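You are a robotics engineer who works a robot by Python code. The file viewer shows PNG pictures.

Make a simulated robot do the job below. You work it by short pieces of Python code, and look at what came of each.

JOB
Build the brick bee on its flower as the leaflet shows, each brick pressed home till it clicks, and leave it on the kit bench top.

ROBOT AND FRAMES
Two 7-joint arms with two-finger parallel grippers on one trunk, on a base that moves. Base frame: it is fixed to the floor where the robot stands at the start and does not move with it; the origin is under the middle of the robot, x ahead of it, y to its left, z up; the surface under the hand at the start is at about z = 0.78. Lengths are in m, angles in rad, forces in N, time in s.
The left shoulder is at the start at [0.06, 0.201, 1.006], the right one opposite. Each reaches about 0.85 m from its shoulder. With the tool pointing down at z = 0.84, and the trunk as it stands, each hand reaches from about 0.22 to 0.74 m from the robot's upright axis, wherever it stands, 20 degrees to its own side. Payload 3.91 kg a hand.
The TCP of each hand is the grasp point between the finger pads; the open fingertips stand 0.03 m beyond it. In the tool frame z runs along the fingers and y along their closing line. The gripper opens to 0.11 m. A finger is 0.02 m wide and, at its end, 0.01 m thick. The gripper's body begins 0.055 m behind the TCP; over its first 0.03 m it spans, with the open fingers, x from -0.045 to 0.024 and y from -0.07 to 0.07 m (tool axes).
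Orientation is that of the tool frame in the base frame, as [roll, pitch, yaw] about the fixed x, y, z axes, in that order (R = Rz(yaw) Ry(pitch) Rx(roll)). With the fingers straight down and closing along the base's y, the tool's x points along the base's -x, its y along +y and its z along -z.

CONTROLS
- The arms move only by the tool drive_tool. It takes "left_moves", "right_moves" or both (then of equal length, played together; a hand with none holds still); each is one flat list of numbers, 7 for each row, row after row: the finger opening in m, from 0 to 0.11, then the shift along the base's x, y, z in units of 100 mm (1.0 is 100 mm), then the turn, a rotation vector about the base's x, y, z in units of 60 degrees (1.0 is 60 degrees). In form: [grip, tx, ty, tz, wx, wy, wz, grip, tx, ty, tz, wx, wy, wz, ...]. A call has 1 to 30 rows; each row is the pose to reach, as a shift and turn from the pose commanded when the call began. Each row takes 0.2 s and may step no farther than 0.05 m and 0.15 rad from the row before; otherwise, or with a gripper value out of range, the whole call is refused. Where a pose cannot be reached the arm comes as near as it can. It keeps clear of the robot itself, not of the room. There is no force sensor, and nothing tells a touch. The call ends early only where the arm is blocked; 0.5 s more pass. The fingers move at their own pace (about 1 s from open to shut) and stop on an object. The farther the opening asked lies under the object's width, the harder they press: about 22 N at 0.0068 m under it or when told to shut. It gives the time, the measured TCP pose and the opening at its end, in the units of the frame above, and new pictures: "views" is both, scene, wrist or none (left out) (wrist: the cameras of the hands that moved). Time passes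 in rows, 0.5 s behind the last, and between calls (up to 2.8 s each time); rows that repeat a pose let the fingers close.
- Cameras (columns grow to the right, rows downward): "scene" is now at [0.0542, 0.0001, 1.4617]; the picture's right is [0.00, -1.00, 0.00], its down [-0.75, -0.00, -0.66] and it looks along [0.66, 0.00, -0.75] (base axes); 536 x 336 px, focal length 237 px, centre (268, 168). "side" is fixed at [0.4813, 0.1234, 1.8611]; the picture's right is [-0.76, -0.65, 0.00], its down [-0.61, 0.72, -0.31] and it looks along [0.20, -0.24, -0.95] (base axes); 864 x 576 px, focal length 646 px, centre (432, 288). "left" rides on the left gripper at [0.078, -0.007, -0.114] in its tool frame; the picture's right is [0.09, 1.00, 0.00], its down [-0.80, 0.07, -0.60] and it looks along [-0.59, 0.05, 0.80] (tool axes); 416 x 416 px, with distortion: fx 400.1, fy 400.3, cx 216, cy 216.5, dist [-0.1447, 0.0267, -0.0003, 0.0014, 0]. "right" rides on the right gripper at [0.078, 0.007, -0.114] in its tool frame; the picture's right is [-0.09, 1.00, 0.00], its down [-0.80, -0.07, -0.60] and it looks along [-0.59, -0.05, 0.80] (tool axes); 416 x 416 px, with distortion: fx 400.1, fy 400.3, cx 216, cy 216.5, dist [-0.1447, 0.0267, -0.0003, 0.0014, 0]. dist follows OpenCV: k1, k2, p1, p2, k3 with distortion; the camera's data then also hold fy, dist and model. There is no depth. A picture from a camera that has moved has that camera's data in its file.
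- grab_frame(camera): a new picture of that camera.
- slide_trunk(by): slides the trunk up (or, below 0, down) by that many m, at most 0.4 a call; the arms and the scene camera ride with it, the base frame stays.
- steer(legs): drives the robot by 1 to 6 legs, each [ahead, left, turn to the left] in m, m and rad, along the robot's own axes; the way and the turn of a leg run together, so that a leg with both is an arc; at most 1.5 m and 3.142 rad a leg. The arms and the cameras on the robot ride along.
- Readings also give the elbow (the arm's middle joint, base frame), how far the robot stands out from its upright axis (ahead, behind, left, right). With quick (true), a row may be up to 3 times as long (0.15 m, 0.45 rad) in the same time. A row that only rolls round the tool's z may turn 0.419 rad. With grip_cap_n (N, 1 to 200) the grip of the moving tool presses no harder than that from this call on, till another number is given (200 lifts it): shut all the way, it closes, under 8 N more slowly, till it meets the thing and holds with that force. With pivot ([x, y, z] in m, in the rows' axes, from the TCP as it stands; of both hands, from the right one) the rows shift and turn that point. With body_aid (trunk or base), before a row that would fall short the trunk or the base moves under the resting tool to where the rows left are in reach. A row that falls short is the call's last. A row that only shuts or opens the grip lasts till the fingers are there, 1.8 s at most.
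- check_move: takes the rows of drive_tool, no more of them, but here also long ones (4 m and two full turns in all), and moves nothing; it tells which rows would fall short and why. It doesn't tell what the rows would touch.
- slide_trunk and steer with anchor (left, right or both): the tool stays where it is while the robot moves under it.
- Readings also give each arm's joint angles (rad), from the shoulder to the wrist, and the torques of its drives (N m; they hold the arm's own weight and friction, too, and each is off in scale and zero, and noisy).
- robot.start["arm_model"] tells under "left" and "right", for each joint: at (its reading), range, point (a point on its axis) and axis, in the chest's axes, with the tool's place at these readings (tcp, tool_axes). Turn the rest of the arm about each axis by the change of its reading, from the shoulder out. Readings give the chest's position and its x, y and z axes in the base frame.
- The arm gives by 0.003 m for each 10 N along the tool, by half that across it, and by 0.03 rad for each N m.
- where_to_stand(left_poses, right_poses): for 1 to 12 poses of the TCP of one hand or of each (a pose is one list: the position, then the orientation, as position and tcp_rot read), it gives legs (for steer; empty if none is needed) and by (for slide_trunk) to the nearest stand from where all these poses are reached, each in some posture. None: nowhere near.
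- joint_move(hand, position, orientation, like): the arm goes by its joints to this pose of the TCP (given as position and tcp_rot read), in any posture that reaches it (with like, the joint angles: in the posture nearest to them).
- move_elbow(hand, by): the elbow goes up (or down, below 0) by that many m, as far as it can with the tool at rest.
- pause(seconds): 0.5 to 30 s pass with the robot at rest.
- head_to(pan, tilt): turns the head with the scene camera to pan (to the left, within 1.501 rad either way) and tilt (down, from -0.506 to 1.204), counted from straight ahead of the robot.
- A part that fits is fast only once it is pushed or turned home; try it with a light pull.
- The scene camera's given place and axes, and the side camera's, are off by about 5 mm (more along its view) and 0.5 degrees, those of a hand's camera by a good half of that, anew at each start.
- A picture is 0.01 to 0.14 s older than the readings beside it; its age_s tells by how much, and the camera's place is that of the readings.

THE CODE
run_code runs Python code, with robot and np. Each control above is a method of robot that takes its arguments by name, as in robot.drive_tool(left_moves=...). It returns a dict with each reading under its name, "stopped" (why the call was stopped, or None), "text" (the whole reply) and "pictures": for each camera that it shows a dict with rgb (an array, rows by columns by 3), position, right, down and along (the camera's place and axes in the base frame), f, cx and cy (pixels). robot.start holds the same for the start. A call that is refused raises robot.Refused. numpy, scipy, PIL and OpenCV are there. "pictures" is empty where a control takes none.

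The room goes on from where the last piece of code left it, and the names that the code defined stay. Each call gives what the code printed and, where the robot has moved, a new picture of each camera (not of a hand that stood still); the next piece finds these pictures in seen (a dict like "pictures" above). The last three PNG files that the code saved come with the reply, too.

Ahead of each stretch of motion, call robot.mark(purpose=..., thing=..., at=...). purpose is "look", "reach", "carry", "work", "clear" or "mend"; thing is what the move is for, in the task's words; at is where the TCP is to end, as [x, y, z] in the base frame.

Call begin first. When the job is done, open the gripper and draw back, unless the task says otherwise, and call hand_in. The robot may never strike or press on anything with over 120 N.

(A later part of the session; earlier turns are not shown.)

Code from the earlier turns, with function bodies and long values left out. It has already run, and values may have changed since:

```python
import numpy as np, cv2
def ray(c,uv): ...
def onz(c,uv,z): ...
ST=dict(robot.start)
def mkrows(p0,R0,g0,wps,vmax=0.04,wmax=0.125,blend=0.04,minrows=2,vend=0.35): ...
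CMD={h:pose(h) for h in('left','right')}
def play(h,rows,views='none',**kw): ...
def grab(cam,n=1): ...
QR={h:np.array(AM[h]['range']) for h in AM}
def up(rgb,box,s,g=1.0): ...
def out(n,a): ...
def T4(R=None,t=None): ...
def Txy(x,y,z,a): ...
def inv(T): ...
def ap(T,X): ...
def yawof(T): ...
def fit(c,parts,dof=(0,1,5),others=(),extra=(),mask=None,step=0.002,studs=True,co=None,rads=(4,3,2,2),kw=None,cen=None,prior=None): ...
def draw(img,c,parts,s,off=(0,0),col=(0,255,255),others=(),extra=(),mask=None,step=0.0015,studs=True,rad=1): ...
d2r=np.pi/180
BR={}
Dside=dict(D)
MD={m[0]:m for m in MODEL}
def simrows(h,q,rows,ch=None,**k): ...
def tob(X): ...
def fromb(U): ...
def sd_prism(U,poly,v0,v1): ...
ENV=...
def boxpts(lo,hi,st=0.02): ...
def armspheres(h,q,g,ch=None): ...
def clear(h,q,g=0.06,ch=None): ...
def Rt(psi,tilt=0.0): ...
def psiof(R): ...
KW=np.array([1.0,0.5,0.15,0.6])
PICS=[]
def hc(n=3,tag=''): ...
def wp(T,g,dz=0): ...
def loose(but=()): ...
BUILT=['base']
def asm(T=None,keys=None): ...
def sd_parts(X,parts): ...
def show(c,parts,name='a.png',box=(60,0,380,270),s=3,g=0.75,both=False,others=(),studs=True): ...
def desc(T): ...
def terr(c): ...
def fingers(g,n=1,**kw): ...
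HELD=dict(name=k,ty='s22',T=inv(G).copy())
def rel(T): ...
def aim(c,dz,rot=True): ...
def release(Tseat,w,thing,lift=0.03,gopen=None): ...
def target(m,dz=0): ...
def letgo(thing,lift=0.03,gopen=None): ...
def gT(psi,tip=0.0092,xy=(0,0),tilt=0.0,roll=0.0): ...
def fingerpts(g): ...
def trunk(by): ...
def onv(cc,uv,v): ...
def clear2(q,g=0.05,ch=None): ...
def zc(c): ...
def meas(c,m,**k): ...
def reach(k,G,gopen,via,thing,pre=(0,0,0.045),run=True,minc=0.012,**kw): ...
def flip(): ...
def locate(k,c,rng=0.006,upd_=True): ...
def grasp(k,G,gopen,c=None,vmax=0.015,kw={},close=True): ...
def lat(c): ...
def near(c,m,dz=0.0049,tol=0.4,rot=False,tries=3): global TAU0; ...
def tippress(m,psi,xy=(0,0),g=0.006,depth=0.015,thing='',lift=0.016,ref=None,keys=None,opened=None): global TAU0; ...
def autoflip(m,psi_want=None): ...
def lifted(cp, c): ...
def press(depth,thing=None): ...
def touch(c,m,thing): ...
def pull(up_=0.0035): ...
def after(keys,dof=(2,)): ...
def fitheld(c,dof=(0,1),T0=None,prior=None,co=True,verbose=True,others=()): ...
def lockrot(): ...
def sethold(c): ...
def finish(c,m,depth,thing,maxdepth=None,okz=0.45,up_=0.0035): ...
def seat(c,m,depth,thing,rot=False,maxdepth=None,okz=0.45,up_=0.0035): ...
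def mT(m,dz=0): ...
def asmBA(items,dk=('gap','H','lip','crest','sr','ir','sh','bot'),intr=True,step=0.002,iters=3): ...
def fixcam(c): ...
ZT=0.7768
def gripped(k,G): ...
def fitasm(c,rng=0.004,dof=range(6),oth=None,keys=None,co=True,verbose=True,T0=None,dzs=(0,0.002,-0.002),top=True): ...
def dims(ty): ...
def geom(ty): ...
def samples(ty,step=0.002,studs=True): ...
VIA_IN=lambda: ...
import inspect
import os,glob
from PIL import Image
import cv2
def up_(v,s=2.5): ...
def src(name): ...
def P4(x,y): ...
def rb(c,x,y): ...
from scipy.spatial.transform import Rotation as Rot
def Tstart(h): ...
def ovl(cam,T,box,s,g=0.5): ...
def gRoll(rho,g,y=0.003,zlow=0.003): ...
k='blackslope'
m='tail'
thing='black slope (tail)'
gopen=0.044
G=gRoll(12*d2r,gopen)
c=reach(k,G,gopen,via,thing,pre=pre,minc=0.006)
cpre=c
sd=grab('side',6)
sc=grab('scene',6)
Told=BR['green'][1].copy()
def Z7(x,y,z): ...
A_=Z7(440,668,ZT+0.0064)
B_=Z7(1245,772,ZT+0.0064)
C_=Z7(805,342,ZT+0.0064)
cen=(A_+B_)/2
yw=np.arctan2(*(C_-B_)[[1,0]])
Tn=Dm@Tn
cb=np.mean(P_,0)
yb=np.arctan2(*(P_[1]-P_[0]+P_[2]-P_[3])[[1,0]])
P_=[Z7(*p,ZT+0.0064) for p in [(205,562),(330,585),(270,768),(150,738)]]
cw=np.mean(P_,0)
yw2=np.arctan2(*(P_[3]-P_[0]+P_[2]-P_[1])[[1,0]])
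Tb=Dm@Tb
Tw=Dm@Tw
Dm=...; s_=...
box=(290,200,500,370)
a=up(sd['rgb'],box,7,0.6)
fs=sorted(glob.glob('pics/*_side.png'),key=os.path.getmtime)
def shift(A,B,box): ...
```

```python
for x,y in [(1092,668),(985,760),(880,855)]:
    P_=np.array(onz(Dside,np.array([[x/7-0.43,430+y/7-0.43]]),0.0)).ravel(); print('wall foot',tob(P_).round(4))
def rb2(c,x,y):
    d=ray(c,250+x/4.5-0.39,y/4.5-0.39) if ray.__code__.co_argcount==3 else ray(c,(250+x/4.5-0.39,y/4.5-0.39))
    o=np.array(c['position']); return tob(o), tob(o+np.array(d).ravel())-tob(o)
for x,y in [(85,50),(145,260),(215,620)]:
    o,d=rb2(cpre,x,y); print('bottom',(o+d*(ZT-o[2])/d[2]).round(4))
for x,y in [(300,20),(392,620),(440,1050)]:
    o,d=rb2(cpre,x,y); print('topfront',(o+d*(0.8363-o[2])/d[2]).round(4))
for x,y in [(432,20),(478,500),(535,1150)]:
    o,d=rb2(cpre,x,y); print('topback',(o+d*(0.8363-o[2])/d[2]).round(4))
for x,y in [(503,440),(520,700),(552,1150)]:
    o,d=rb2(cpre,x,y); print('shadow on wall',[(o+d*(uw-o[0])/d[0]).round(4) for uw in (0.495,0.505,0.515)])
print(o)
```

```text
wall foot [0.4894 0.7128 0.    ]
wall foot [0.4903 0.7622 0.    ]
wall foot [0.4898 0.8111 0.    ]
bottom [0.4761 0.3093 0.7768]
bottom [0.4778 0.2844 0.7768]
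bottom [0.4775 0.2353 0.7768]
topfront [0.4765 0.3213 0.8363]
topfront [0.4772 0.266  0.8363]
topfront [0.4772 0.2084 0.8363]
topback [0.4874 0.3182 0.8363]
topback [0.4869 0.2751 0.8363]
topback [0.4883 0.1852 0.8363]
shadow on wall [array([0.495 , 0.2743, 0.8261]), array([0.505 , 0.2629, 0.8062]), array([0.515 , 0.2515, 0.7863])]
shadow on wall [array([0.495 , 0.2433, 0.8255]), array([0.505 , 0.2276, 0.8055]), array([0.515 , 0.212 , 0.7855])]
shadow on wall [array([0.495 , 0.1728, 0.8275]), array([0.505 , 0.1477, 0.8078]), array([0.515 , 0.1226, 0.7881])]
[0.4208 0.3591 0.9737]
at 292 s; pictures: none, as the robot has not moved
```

```python
ENV['wall']=(np.array([[0.493,0],[0.7,0],[0.7,2],[0.493,2]],float),-3,3)
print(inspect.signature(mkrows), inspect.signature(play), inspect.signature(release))
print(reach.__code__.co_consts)
def dense(p0,R0,g0,rows,n=8,tau=0.0):
    """sample the path between rows; tau: smoothing time of the arm in s (cuts corners)"""
    K=[(p0,R0,g0)]+list(rows)+[rows[-1]]*3; o=[]
    for (pa,Ra,ga),(pb,Rb,gb) in zip(K[:-1],K[1:]):
        w=Rot.from_matrix(Rb@Ra.T).as_rotvec()
        for s in np.arange(1,n+1)/n: o.append((pa+(pb-pa)*s,Rot.from_rotvec(w*s).as_matrix()@Ra,ga+(gb-ga)*s))
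    if tau>0:
        a=1-np.exp(-0.2/n/tau); p,R=p0.copy(),R0.copy(); oo=[]
        for pb,Rb,g in o:
            p=p+a*(pb-p); R=Rot.from_rotvec(a*Rot.from_matrix(Rb@R.T).as_rotvec()).as_matrix()@R; oo.append((p,R,g))
        o=oo
    return o
def fingertrue(g):
    F=np.vstack([boxpts(np.array([-0.01,0,0.005]),np.array([0.01,0.01,0.0334]),0.0034),boxpts(np.array([-0.012,0,-0.03]),np.array([0.012,0.018,0.012]),0.006)])+[0,g/2,0]
    return np.vstack([F,F*[1,-1,1]])
ps=fromb([0.353,-0.1433,0.9248]); Rs=Rt(-27.8*d2r)
viaold=[(fromb([0.388,-0.1565,0.926]),Rt(-28*d2r),0.044),(fromb([0.408,-0.10,0.918]),Rt(-34*d2r),0.044),(fromb([0.40,0.03,0.885]),Rt(-60*d2r),0.044),(fromb([0.398,0.16,0.868]),Rt(-92*d2r),0.044),(CMD['left'][0],CMD['left'][1],0.044)]
rows=mkrows(ps,Rs,0.044,viaold,blend=0.015,vmax=0.04)
print([ (ap(inv(Told),r[0][None])[0]*1e3).round(0).tolist() for r in rows[:4]])
chinold=[('b22k',Told@mT(MD['chin']))]
for tau in (0,0.1,0.2):
    print(tau,[round(1e3*sd_parts(ap(T4(R,p),fingertrue(g)),chinold).min()) for p,R,g in dense(ps,Rs,0.044,rows,tau=tau)[:32]])
```

```text
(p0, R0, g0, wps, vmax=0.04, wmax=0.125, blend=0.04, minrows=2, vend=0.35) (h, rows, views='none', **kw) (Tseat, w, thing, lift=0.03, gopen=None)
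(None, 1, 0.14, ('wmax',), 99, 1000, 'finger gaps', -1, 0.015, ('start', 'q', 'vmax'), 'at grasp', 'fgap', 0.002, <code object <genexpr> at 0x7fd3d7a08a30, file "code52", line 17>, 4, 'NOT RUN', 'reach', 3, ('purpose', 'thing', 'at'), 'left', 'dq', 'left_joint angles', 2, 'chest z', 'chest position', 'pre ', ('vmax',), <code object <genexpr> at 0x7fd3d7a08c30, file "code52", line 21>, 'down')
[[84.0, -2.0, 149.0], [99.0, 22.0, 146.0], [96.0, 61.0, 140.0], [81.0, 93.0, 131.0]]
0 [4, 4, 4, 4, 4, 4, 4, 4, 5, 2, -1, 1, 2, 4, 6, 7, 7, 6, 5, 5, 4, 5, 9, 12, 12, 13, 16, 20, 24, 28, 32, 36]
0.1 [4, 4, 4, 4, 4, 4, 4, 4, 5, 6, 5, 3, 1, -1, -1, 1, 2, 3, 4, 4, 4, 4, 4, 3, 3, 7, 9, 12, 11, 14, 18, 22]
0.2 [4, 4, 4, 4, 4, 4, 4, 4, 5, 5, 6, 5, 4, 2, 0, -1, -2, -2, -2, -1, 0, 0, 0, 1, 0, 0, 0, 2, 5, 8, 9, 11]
at 292 s; pictures: none, as the robot has not moved
```

```python
BR['green'][1]=Txy(Tn[0,3]+0.0015,Tn[1,3]-0.0035,ZT,yawof(Tn))
BR['white_mid'][1]=Txy(Tw[0,3]+0.001,Tw[1,3]-0.003,ZT,yawof(Tw))
BR['black22']=['b22k',Txy(Tb[0,3]+0.001,Tb[1,3]-0.003,ZT,yawof(Tb))]
c=cpre; T1,T2,s2=c['loc_'+k]; Tbk=T1.copy(); Tbk[:2,3]=0.7*T1[:2,3]+0.3*T2[:2,3]
corr=c['tool'][:3,3]-c['cmd'][:3,3]; print(corr*1e3)
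Tg=Tbk@G; Tg[:3,3]-=corr*[1,1,0.5]
Gv=gT(90*d2r,xy=(0,0.003))
Te=Tbk@T4(None,[0.021,0,0])@Gv; Te[:3,3]-=corr*[1,1,0.5]
rows=mkrows(*CMD['left'],gopen,[wp(Tg,gopen)],vmax=0.015); rows=[(p,R,gopen) for p,R,g in rows]
w_=Rot.from_matrix(Te[:3,:3]@Tg[:3,:3].T).as_rotvec(); tipA=Tg[:3,3]+Tg[:3,2]*0.0334; tipB=Te[:3,3]+Te[:3,2]*0.0334
for s in (0.1,0.32,0.58,0.84,1.0):
    R=Rot.from_rotvec(w_*s).as_matrix()@Tg[:3,:3]; rows.append((tipA+(tipB-tipA)*s-R[:,2]*0.0334,R,gopen))
Q,E=simrows('left',np.array(ST['left_joint angles']),rows); print(E.max(),[clear('left',q,gopen) for q in Q])
print('tip z',[round(1e3*(ap(T4(R,p),fingertrue(g))[:,2].min()-ZT),1) for p,R,g in rows])
print('gap',[round(1e3*sd_parts(ap(T4(R,p),fingertrue(g)),[('s22k',Tbk)]).min(),1) for p,R,g in dense(*CMD['left'],gopen,rows,n=2,tau=0.15)][:18])
```

```text
[ 1.2039  0.5464 -0.4821]
1.2483102183951697e-07 [(0.0165, 'splash', 'finger'), (0.0139, 'splash', 'finger'), (0.0112, 'splash', 'finger'), (0.0091, 'splash', 'finger'), (0.0068, 'splash', 'finger'), (0.0077, 'splash', 'finger'), (0.01, 'splash', 'finger'), (0.0128, 'splash', 'finger'), (0.0139, 'wall', 'hand'), (0.0143, 'wall', 'hand')]
tip z [np.float64(41.3), np.float64(29.2), np.float64(17.2), np.float64(7.5), np.float64(3.2), np.float64(3.5), np.float64(4.1), np.float64(4.8), np.float64(5.6), np.float64(6.0)]
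gap [np.float64(24.3), np.float64(21.8), np.float64(18.3), np.float64(16.3), np.float64(12.0), np.float64(10.7), np.float64(5.7), np.float64(4.7), np.float64(4.2), np.float64(4.3), np.float64(3.5), np.float64(3.0), np.float64(1.7), np.float64(-0.0), np.float64(-1.7), np.float64(-4.1), np.float64(-6.6), np.float64(-8.5)]
at 292 s; pictures: none, as the robot has not moved
```

```python
robot.mark(purpose='reach',thing=thing,at=[float(x) for x in Te[:3,3]])
r=play('left',rows)
c=hc(3,'down '+k)
BR[k][1]=Tbk@T4(None,[0.015,0,0])
T1,T2=locate(k,c,rng=0.004)
print('in tool',rel(inv(Gv)@inv(inv(c['tool'])@T1) if False else inv(c['tool'])@T1@Gv), 'terr',terr(c))
show(c,[(BR[k][0],BR[k][1])],'a.png',box=(120,60,320,240),s=4,g=0.55,both=True)
```

```text
blackslope moved [ 1.5 -0.5] 0.1 (0.8987 0.2275 0.7768 | 151.40) n 195 rms 0.42 inl 0.63 | z free (0.8990 0.2280 0.7782 | 151.62) 0.27 0.76 sdz 0.24
in tool [ 0.26  6.4   0.44 -0.22 -0.23  0.05] terr (array([ 2.2, -0. ,  0.2]), array([0.3 , 0.09, 0.2 ]))
at 294 s; pictures: scene, left, side, a.png
```

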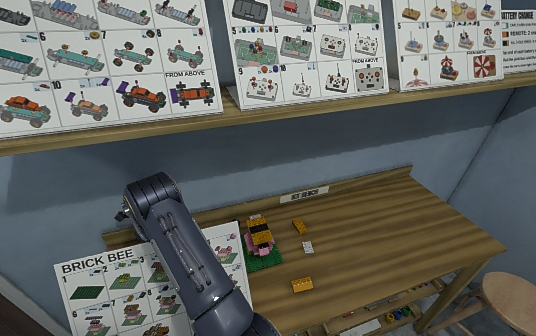

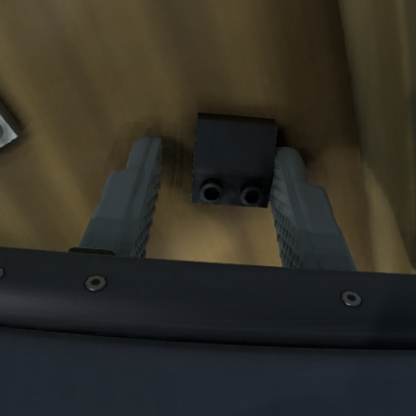

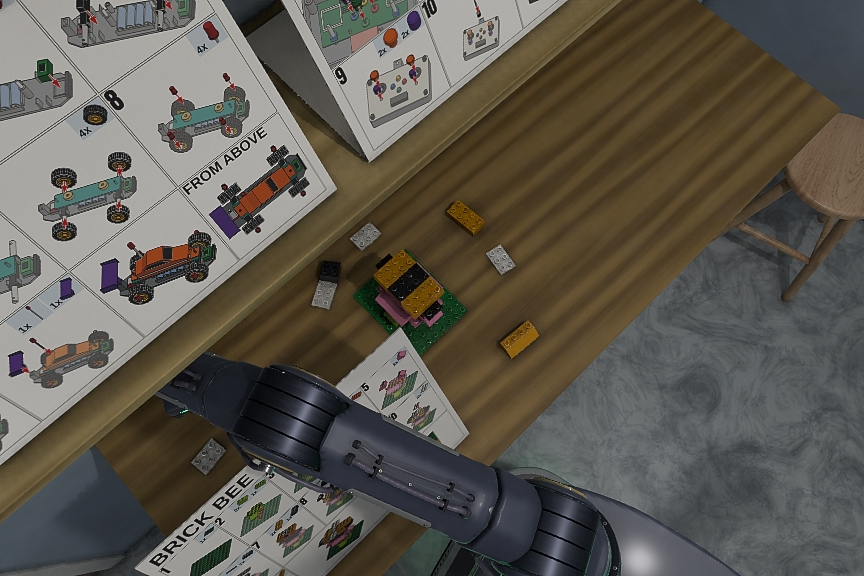

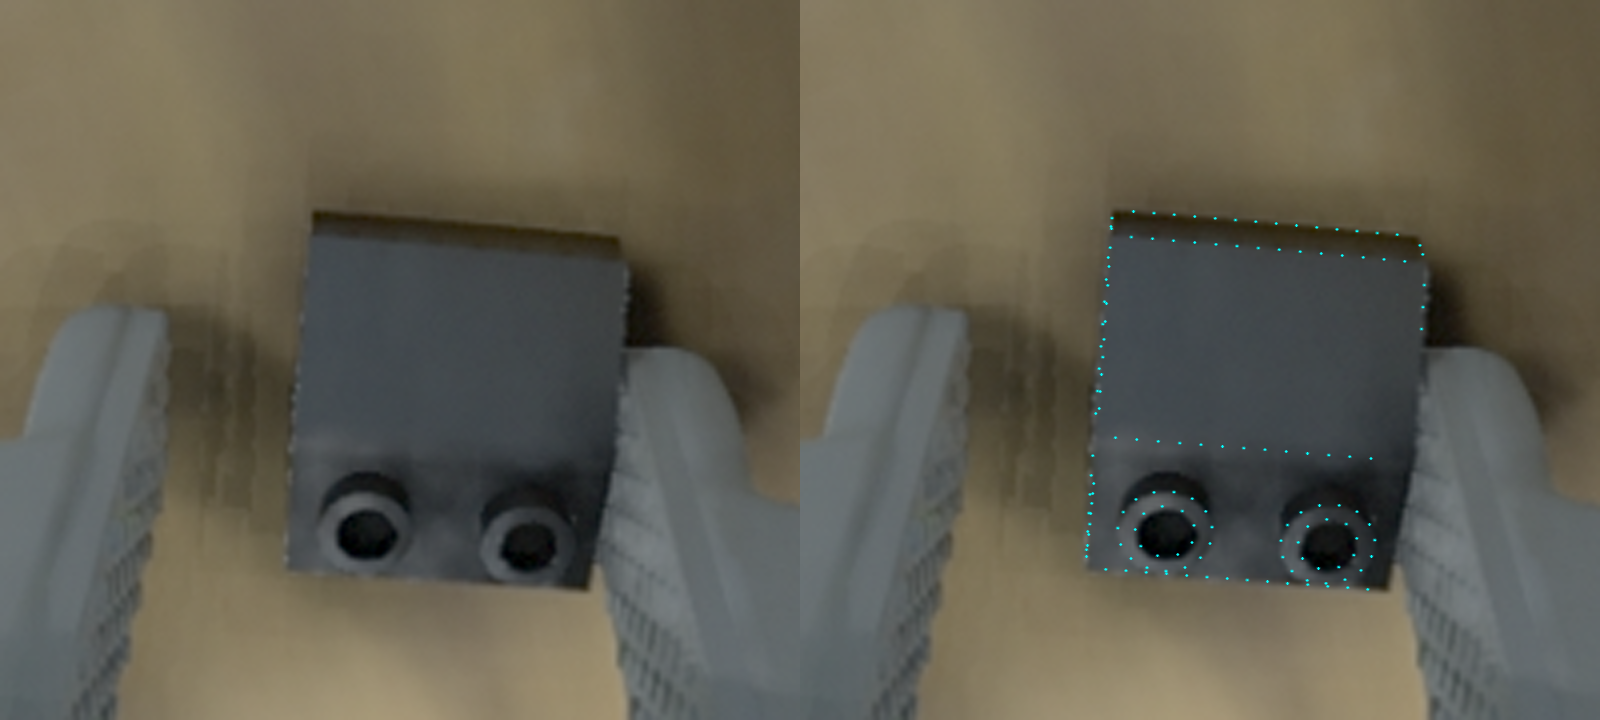

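```python
fingers(0.0); G=Gv; c=gripped(k,G); cgr=PICS[-1]
def heldpts():
    V=geom(HELD['ty'])[0]; lo,hi=V.min(0),V.max(0); B=boxpts(lo,hi,0.004)
    return B[sd_parts(B,[(HELD['ty'],np.eye(4))])<0.0012] if HELD['ty'][0]=='s' else B
def pathcheck(rows,holding,skip=(),gfix=None,n=4,show_=True):
    g0=ST['left_gripper_width']; parts=loose(list(skip))+asm(); res_=[]
    B=ap(HELD['T'],heldpts()) if holding else np.zeros((0,3))
    rr_=[(p,R,g0 if holding else g) for p,R,g in rows]
    for tau in (0,0.12,0.25):
        o=[]
        for p,R,g in dense(*CMD['left'],g0,rr_,n=n,tau=tau):
            X=np.vstack([B,fingertrue(g)]+([fingertrue(g0)] if (not holding and len(o)<3*n and abs(g-g0)>0.002) else []))
            o.append(min(sd_parts(ap(T4(R,p),X),parts).min(),0.099))
        res_.append(o)
    gaps=np.array(res_).min(0).reshape(-1,n).min(1)
    D_=dense(*CMD['left'],g0,rr_,n=2,tau=0.0); D2=dense(*CMD['left'],g0,rr_,n=2,tau=0.2); q0=np.array(ST['left_joint angles']); worst={}
    for DD in (D_,D2):
        Q,E=simrows('left',q0,DD)
        for i,(q,(p,R,g)) in enumerate(zip(Q,DD)):
            X,r_,nm=armspheres('left',q,g); U=tob(X)
            for kk,(poly,v0,v1) in ENV.items():
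                d=sd_prism(U,poly,v0,v1)-r_; j=d.argmin()
                if d[j]<worst.get(kk,(9,))[0]: worst[kk]=(round(float(d[j]),4),nm[j],i//2)
    lim=np.minimum(Q-QR['left'][:,0],QR['left'][:,1]-Q).min()
    if show_: print('rows',len(rows),'ikerr %.4f lim %.2f'%(E.max(),lim),'q',Q[-1].round(2)); print(' gaps',[int(round(x*1e3)) for x in gaps]); print(' arm',{a:b for a,b in worst.items() if b[0]<0.035})
    return gaps,worst,E.max()
def hoverT(m,side=(0,0),hover=0.008): return BR['green'][1]@T4(None,[side[0],side[1],0])@mT(MD[m],hover)@inv(HELD['T'])
p0=tob(CMD['left'][0]); print(p0); Tt=hoverT(m,(-0.008,0),0.012); print(tob(Tt[:3,3]),psiof(Tt)/d2r)
wps=[(fromb(p0+[-0.012,-0.005,0.035]),CMD['left'][1],0),(fromb([0.385,0.17,0.872]),Rt(-85*d2r),0),(fromb([0.375,0.05,0.915]),Rt(-45*d2r),0),(fromb([0.345,-0.02,0.946]),Rt(-15*d2r),0),(fromb([0.30,-0.075,0.948]),Rt(-6*d2r),0),wp(Tt,0,0.024),wp(Tt,0)]
rows=mkrows(*CMD['left'],0,wps,blend=0.015,vmax=0.035,wmax=0.14)
_=pathcheck(rows,True)
```

```text
width 0.0307 terr (array([ 1.5,  0.3, -0.4]), array([0.26, 0.23, 0.16]))
planned [ 3.  -0.  39.2] seen [ 3.97  0.12 38.51] rms 0.25 inl 0.83 [0.12 0.05 0.23 0.29] table z 0.7773
held [ 4.    0.09 38.53] rot [0.1  0.2  0.09] n 236 rms 0.25 inl 0.83 sd [0.14 0.2  0.23 1.27 0.78 0.86]
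[0.4146 0.2764 0.8162]
[ 0.2204 -0.0753  0.9233] -5.476828124842833
rows 21 ikerr 0.0000 lim 0.47 q [ 0.59  0.13 -0.28  2.   -0.27  0.77  0.65]
 gaps [36, 35, 39, 46, 66, 83, 72, 64, 64, 65, 61, 41, 26, 14, 11, 10, 9, 11, 13, 6, 1, 1, 4, 7]
 arm {'leaflet': (0.0161, 'hand', 16), 'shelf': (0.0156, 'fore1', 10), 'wall': (0.0155, 'hand', 0), 'splash': (0.0248, 'finger', 0)}
at 296 s; pictures: scene, left, side
```

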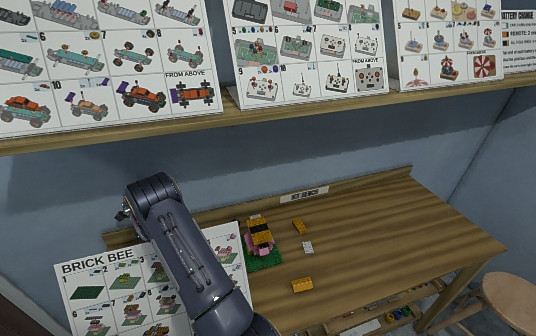

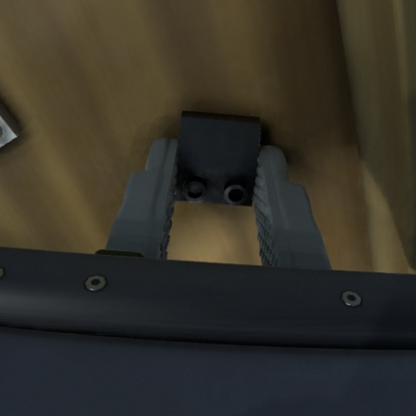

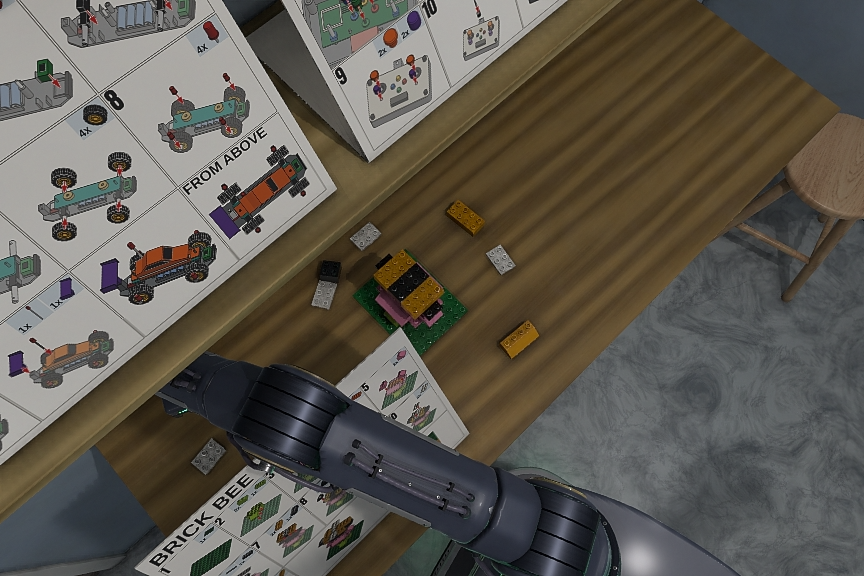

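```python
wps=wps[:-1]
rows=mkrows(*CMD['left'],0,wps,blend=0.015,vmax=0.035,wmax=0.14)
gaps,worst,e_=pathcheck(rows,True)
if gaps.min()>0.007:
    robot.mark(purpose='carry',thing=thing,at=[float(x) for x in target(m)[:3,3]])
    r=play('left',rows)
    c=hc(3,'above '+m); c=meas(c,m,hdof=(0,1,2,5),verbose=True,rng=0.006)
    show(c,asm(c['Ta'])+[('s22k',c['Tb'])],'a.png',box=(80,0,360,270),s=3,g=0.65,both=True)
```

```text
rows 20 ikerr 0.0000 lim 0.47 q [ 0.58  0.07 -0.27  1.97 -0.28  0.85  0.66]
 gaps [36, 35, 39, 47, 67, 82, 70, 65, 64, 66, 57, 38, 26, 14, 10, 9, 9, 12, 13, 13, 13, 13, 13]
 arm {'leaflet': (0.0158, 'hand', 15), 'shelf': (0.0157, 'fore1', 10), 'wall': (0.0155, 'hand', 0), 'splash': (0.0248, 'finger', 0)}
asm (0.7205 -0.1095 0.7770 | -5.69) tilt [ 0.17 -0.2 ] n 1449 rms 0.22 inl 0.90 sd [0.06 0.03 0.14 0.06 0.09 0.06]
  top refit ([0.04, -0.0, -0.0], 488, 0.86)
held [ 3.45  0.03 39.3 ] rot [ 0.    0.   -0.39] n 237 rms 0.24 inl 0.80 sd [0.13 0.06 0.23 0.31]
above tail off [-3.31 -6.96 34.97 -0.02 -0.09 -0.16] inhand [ 3.4  0.  39.3] asm (0.7205 -0.1095 0.7770 | -5.69) (1449, np.float64(0.22), 0.9) g 0.0307
at 300 s; pictures: scene, left, side, a.png
```

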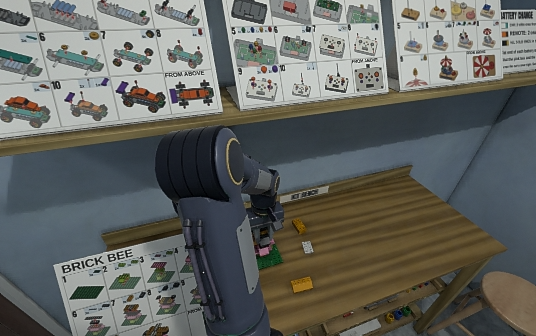

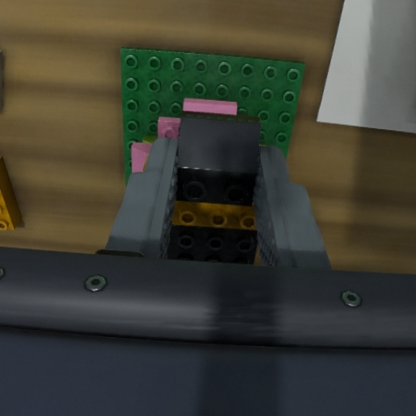

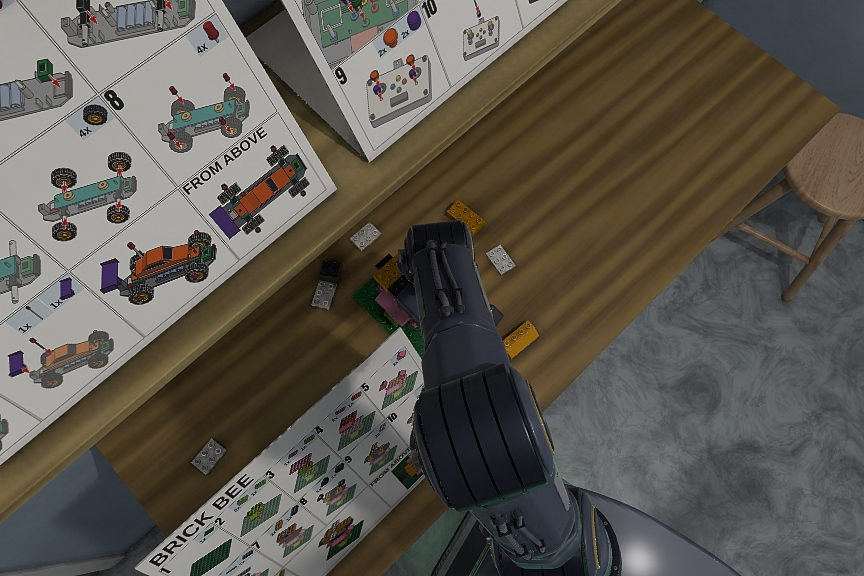

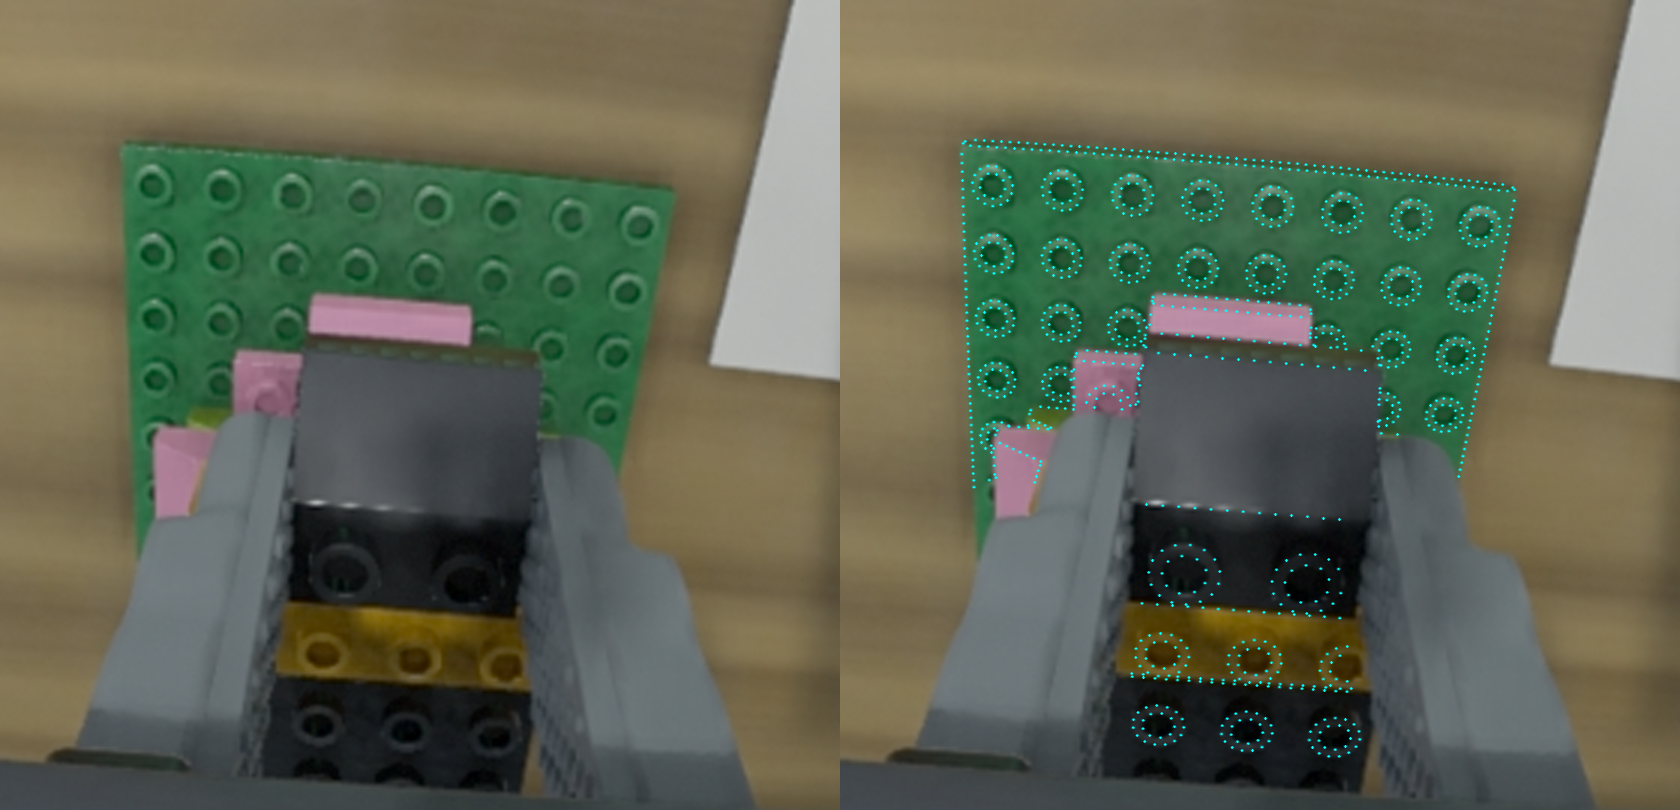

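```python
BR['green'][1]=Txy(c['Ta'][0,3],c['Ta'][1,3],ZT,yawof(c['Ta']))
Th=HELD['T'].copy(); Th[2,3]=0.0390; Th[0,3]=0.00365; Th[1,3]=0.0001; Th[:3,:3]=G[:3,:3].T; HELD['T']=Th; HELD['zs']=[0.039]*2; HELD['lock']=True
c=meas(c,m,hdof=(0,1))
Th_=aim(c,0.0075,rot=False); Th_[:3,3]+=c['Ta'][:3,0]*-0.004
rows=mkrows(*CMD['left'],0,[wp(Th_,0)],vmax=0.012)
gaps,worst,e_=pathcheck(rows,True)
if gaps.min()>0.002:
    r=play('left',rows); c=hc(3,'hover '+m); c=meas(c,m,hdof=(0,1),verbose=True); c=sethold(c)
```

```text
above tail off [-3.31 -7.13 35.27 -0.02 -0.09 -0.13] inhand [ 3.6  0.  39. ] asm (0.7205 -0.1095 0.7770 | -5.69) (1451, np.float64(0.22), 0.9) g 0.0307
rows 4 ikerr 0.0000 lim 0.67 q [ 0.58  0.15 -0.31  1.98 -0.26  0.76  0.63]
 gaps [7, 3, 2, 2, 2, 2, 2]
 arm {'leaflet': (0.0186, 'hand', 0)}
at 300 s; pictures: none, as the robot has not moved
```

```python
Th_[2,3]+=0.001
rows=mkrows(*CMD['left'],0,[wp(Th_,0)],vmax=0.012)
r=play('left',rows); c=hc(3,'hover '+m); c=meas(c,m,hdof=(0,1),verbose=True)
show(c,asm(c['Ta'])+[('s22k',c['Tb'])],'a.png',box=(80,0,360,270),s=3,g=0.65,both=True)
```

```text
asm (0.7217 -0.1092 0.7766 | -5.68) tilt [ 0.06 -0.17] n 1299 rms 0.20 inl 0.94 sd [0.05 0.03 0.12 0.05 0.08 0.05]
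  top refit ([0.0, -0.01, 0.0], 334, 0.89)
held [ 3.6   0.09 39.  ] rot [0. 0. 0.] n 236 rms 0.23 inl 0.81 sd [0.03 0.05]
hover tail off [-0.71 -3.35  8.94 -0.05 -0.01  0.37] inhand [ 3.6  0.1 39. ] asm (0.7217 -0.1093 0.7766 | -5.68) (1299, np.float64(0.2), 0.94) g 0.0307
at 302 s; pictures: scene, left, side, a.png
```

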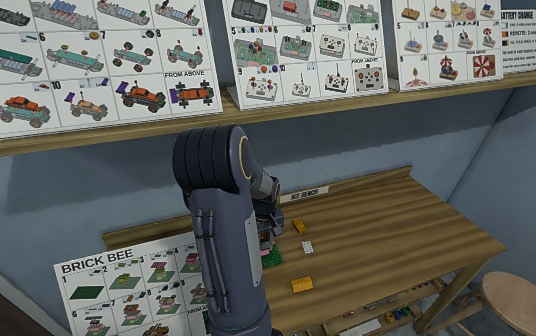

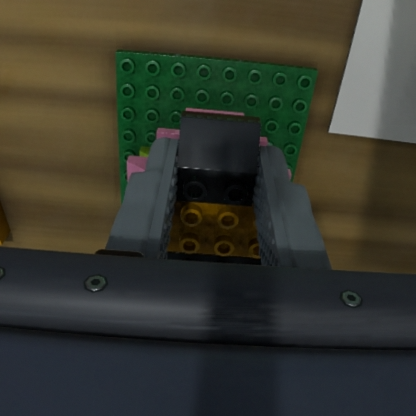

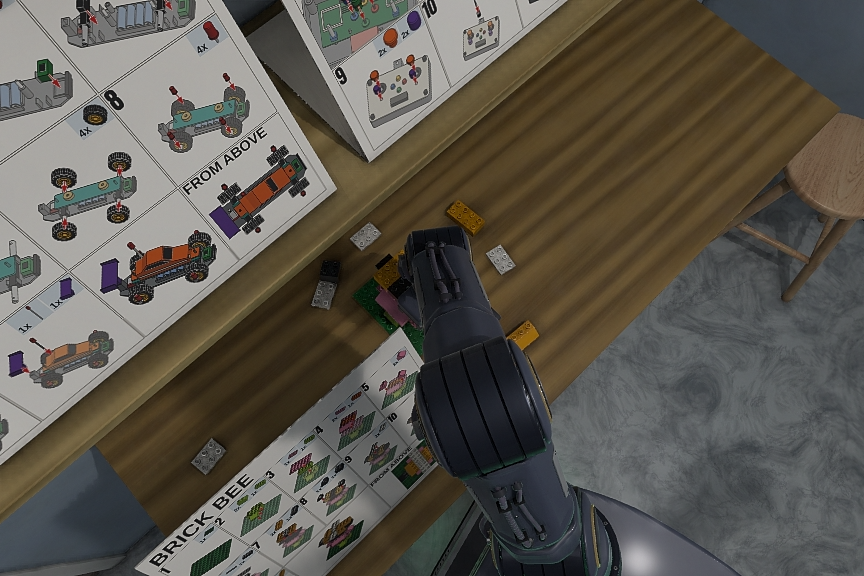

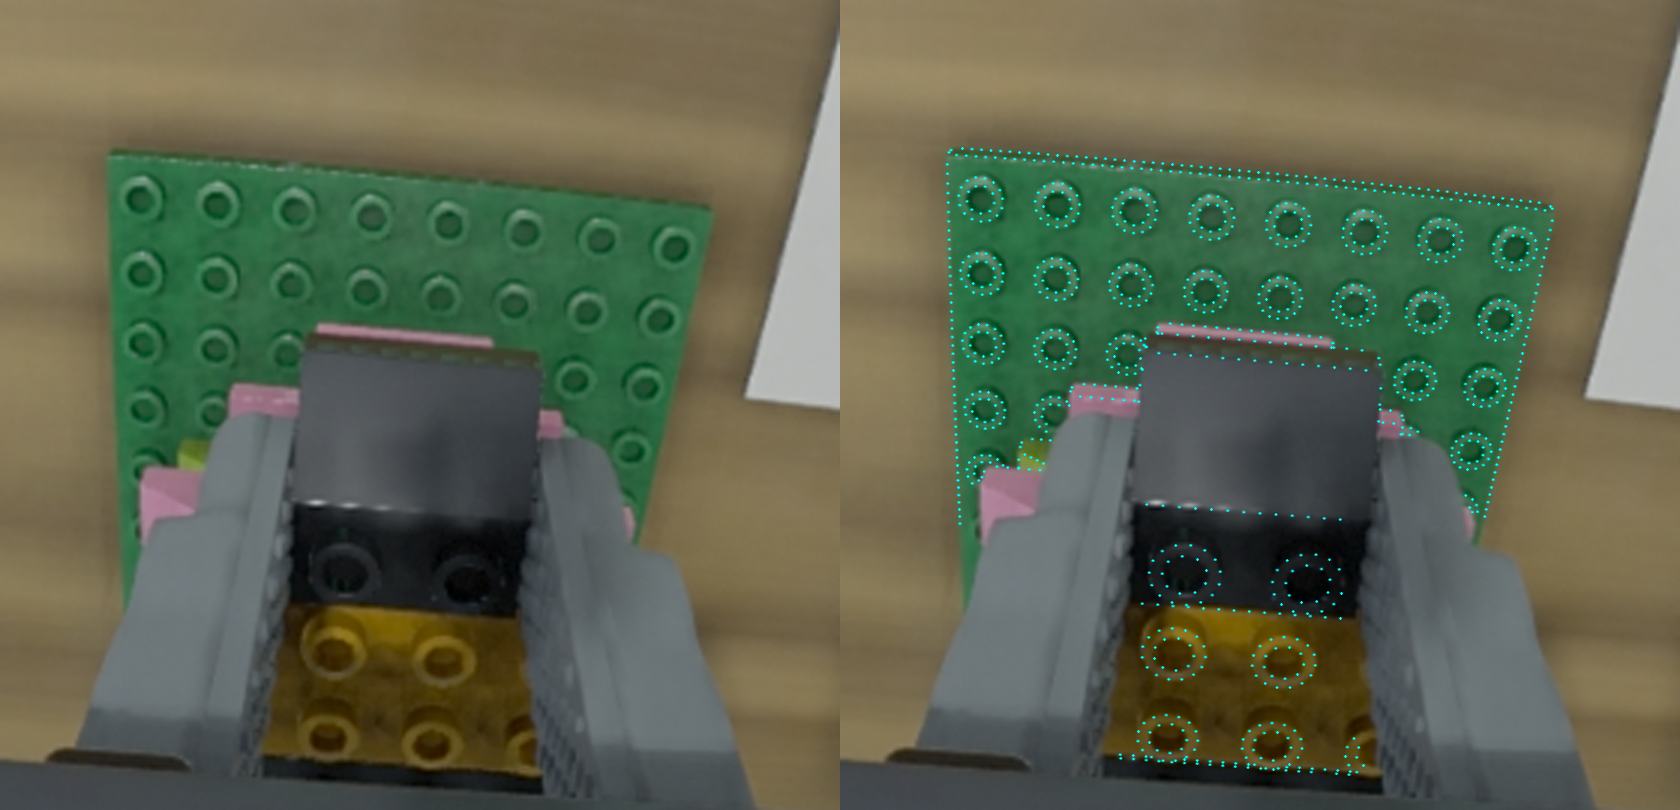

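```python
c=near(c,m)
c=touch(c,m,thing)
```

```text
near tail off [-0.35  0.21  4.12 -0.09  0.    0.33] inhand [ 3.6  0.1 39. ] asm (0.7221 -0.1106 0.7761 | -5.74) (1301, np.float64(0.19), 0.93) g 0.0307
touch tail off [-0.01  0.12  2.82  0.36 -0.13 -0.12] inhand [ 3.6  0.1 39. ] asm (0.7218 -0.1089 0.7764 | -5.83) (1280, np.float64(0.19), 0.92) g 0.0307
  F [ 0.9 -0.3  3.9] zc 3.03
at 304 s; pictures: scene, left, side
```

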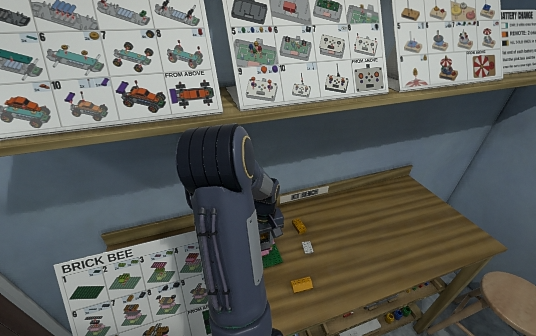

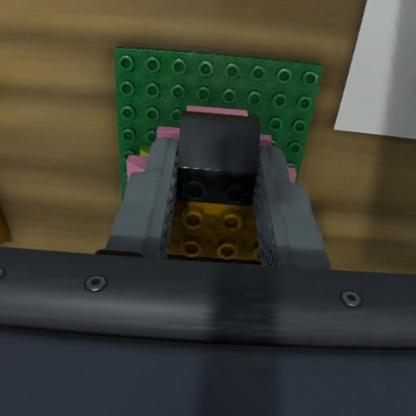

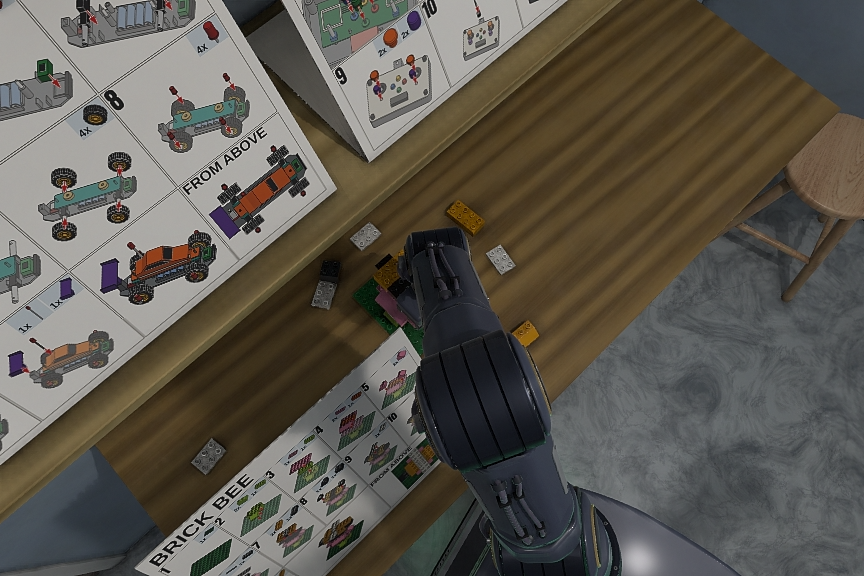

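```python
c,ok=finish(c,m,0.0056,thing,maxdepth=0.0066,okz=0.55,up_=0.0022)
print(ok)
```

```text
press tail off [ 0.01  0.37 -0.18  0.26 -0.21 -0.12] inhand [ 3.5  0.1 39. ] asm (0.7228 -0.1099 0.7765 | -5.79) (1242, np.float64(0.19), 0.94) g 0.0307
  zc 0.49  tool over seat 38.83
  depth 0.0056 F [ 0.3  0.3 10.9] travel since touch 3.00
pull tail off [-0.08  0.42 -0.08  0.74 -0.29 -0.17] inhand [ 3.5  0.1 39. ] asm (0.7202 -0.1079 0.7777 | -5.68) (1277, np.float64(0.21), 0.94) g 0.0307
  zc 0.67  tool over seat 38.96
  hand rose over the bench [-0.5  0.7  1.4] 0.99 holds
True
at 305 s; pictures: scene, side
```

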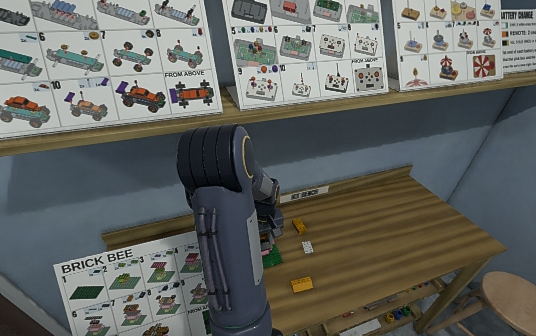

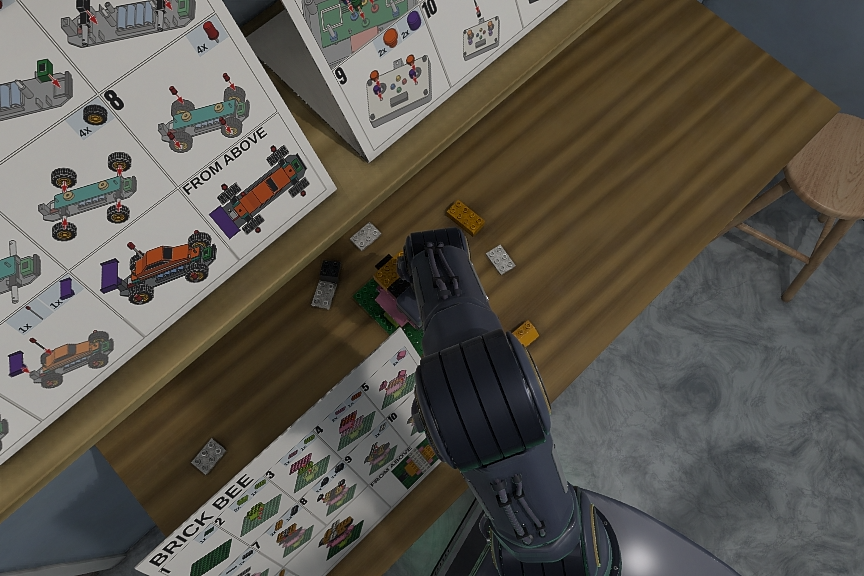

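```python
letgo(thing,lift=0.032,gopen=0.046)
r_=after(['tail','y1','k1'],dof=(0,1,2))
c=PICS[-1]
show(c,asm(c['Ta']) if 'Ta' in c else asm(),'a.png',box=(100,20,340,260),s=3.5,g=0.6,both=True)
```

```text
asm (0.7211 -0.1096 0.7765 | -5.61) tilt [ 0.02 -0.22] n 1266 rms 0.20 inl 0.87 sd [0.06 0.05 0.14 0.12 0.15 0.06]
  top refit None
   tail [-0.06  0.    0.73  0.    0.    0.  ] n 300 rms 0.26 inl 0.82 [0.14 0.04 0.3 ]
   y1 [ 0.06 -0.01  0.32  0.    0.    0.  ] n 450 rms 0.26 inl 0.87 [0.22 0.05 0.34]
   k1 [-0.06 -0.11 -0.43  0.    0.    0.  ] n 354 rms 0.29 inl 0.76 [0.3  0.06 0.38]
   tail [ 0.14  0.09  0.68  0.21 -0.79 -0.59] n 302 rms 0.25 inl 0.80 [0.16 0.14 0.29 0.96 0.72 0.49]
   y1 [ 0.05 -1.12 -0.82 -1.1   0.2  -0.05] n 462 rms 0.20 inl 0.90 [0.21 0.15 0.27 0.66 0.31 0.41]
   k1 [-0.27 -1.71 -0.27 -3.29  0.82 -0.36] n 347 rms 0.22 inl 0.81 [0.46 0.14 0.34 0.66 1.06 0.47]
at 307 s; pictures: scene, left, side, a.png
```

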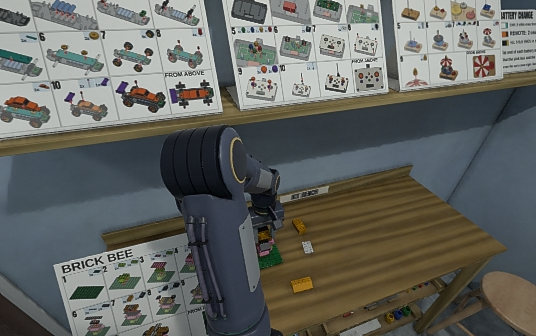

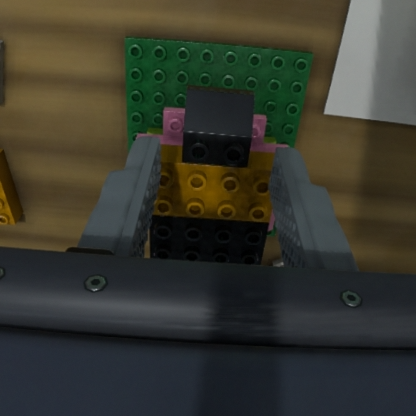

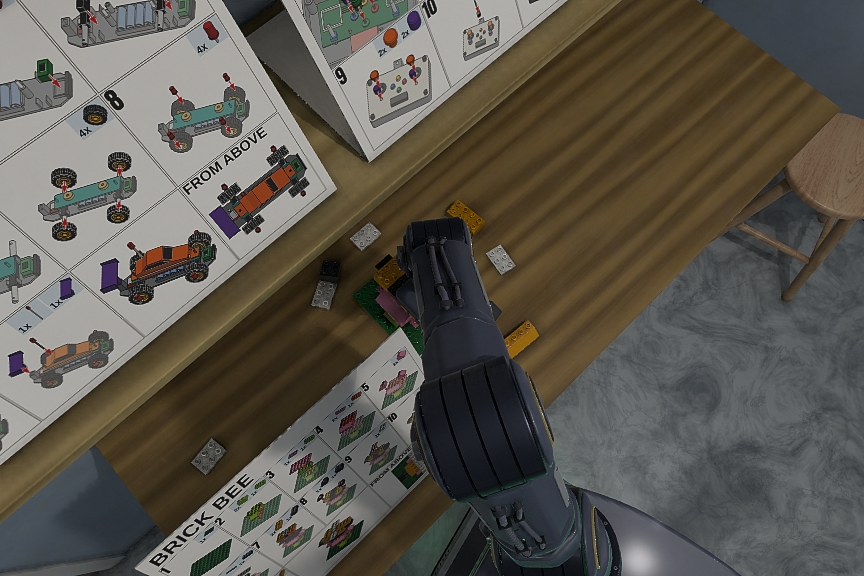

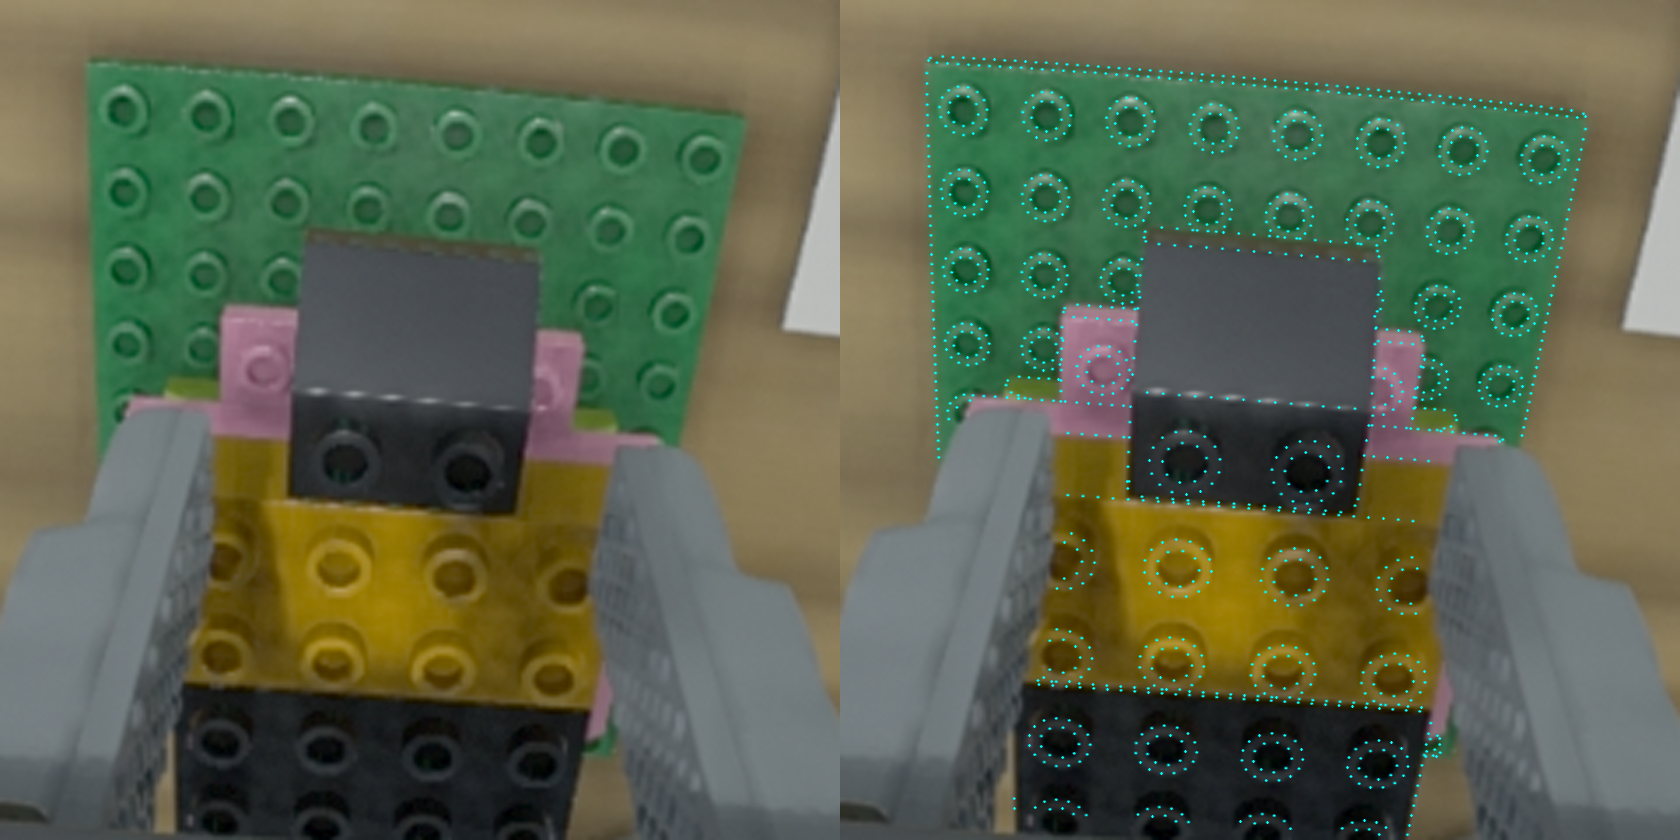

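```python
for p_ in PICS:
    if p_['tag'].split()[0] in ('touch','press') and p_['tag'].split()[-1] in ('leafB','petalA','petalB','petalC','petalD','tail','chin') and 'off' in p_:
        print(p_['tag'],rel(p_['off']),round(float(p_.get('zc',9)),2))
print(KW)
c=hc(8,'after tail'); Ta=fitasm(c,verbose=True,oth=[])
for kw_ in ([1,0,0,0],[0,1,0,0],[0,0,1,0],[0,0,0,1],[0,1,1,0]):
  try:
    o=[]
    for key in ['tail','y1','k1']:
        T=Ta@mT(MD[key]); oth=asm(Ta,[x for x in BUILT if x!=key])
        Dm,s_=fit(c,[(MD[key][1],T)],dof=(2,),mask=c['mask'],others=oth,step=0.0008,rads=(2,1.5,1.5),kw=kw_[:len(KW)])
        o.append((key,round(s_['v'][2]*1e3,2),s_['n'],round(float(s_['sd'][0]),2)))
    print(kw_,o)
  except Exception as e: print(kw_,e)
out('a.png',up(c['rgb'],(150,125,290,205),11,0.5))
```

```text
press leafB [-0.05  0.16 -0.58 -0.1  -0.09  0.05] 9.0
touch petalB [ 0.   -0.33  3.3   0.08 -0.23 -0.03] 2.84
press petalB [ 0.01 -0.18 -0.03 -0.2  -0.12 -0.04] -0.29
touch petalA [-0.04 -0.46  2.96  0.48  0.23 -0.1 ] 3.75
press petalA [ 0.19 -1.88 -3.21  0.08  0.02 -0.12] -0.01
touch petalC [ 0.1  -0.11  2.95 -0.12 -0.32 -0.07] 2.73
press petalC [ 0.15 -0.02  0.27 -0.21 -0.19 -0.07] 0.21
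touch petalD [-0.02 -0.39  2.43 -0.02  0.2  -0.22] 3.08
press petalD [ 0.   -0.48 -0.52 -0.14  0.   -0.2 ] 0.27
touch chin [-0.19 -0.28  2.95 -0.5  -0.03 -0.3 ] 2.61
press chin [-0.68 -0.28  1.08 -0.26 -0.14 -0.33] -0.09
press chin [-0.68 -0.29  1.07 -0.26 -0.13 -0.34] -0.09
touch tail [-0.01  0.12  2.82  0.36 -0.13 -0.12] 3.03
press tail [ 0.01  0.37 -0.18  0.26 -0.21 -0.12] 0.49
[1.   0.5  0.15 0.6 ]
asm (0.7211 -0.1097 0.7763 | -5.65) tilt [ 0.16 -0.2 ] n 1942 rms 0.24 inl 0.88 sd [0.04 0.03 0.1  0.04 0.05 0.05]
  top refit ([0.01, -0.01, -0.0], 1157, 0.85)
[1, 0, 0, 0] [('tail', np.float64(0.34), 217, 0.07), ('y1', np.float64(0.19), 124, 0.06), ('k1', np.float64(-0.7), 110, 0.03)]
[0, 1, 0, 0] [('tail', np.float64(-0.37), 40, 0.14), ('y1', np.float64(0.73), 27, 0.05), ('k1', np.float64(0.0), 0, 1.0)]
[0, 0, 1, 0] [('tail', np.float64(-0.36), 74, 0.15), ('y1', np.float64(-0.15), 252, 0.05), ('k1', np.float64(0.08), 203, 0.03)]
[0, 0, 0, 1] [('tail', np.float64(-0.41), 44, 0.09), ('y1', np.float64(-0.16), 152, 0.04), ('k1', np.float64(0.16), 114, 0.05)]
[0, 1, 1, 0] [('tail', np.float64(-0.37), 114, 0.1), ('y1', np.float64(-0.09), 279, 0.06), ('k1', np.float64(0.08), 203, 0.03)]
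at 307 s; pictures: a.png
```

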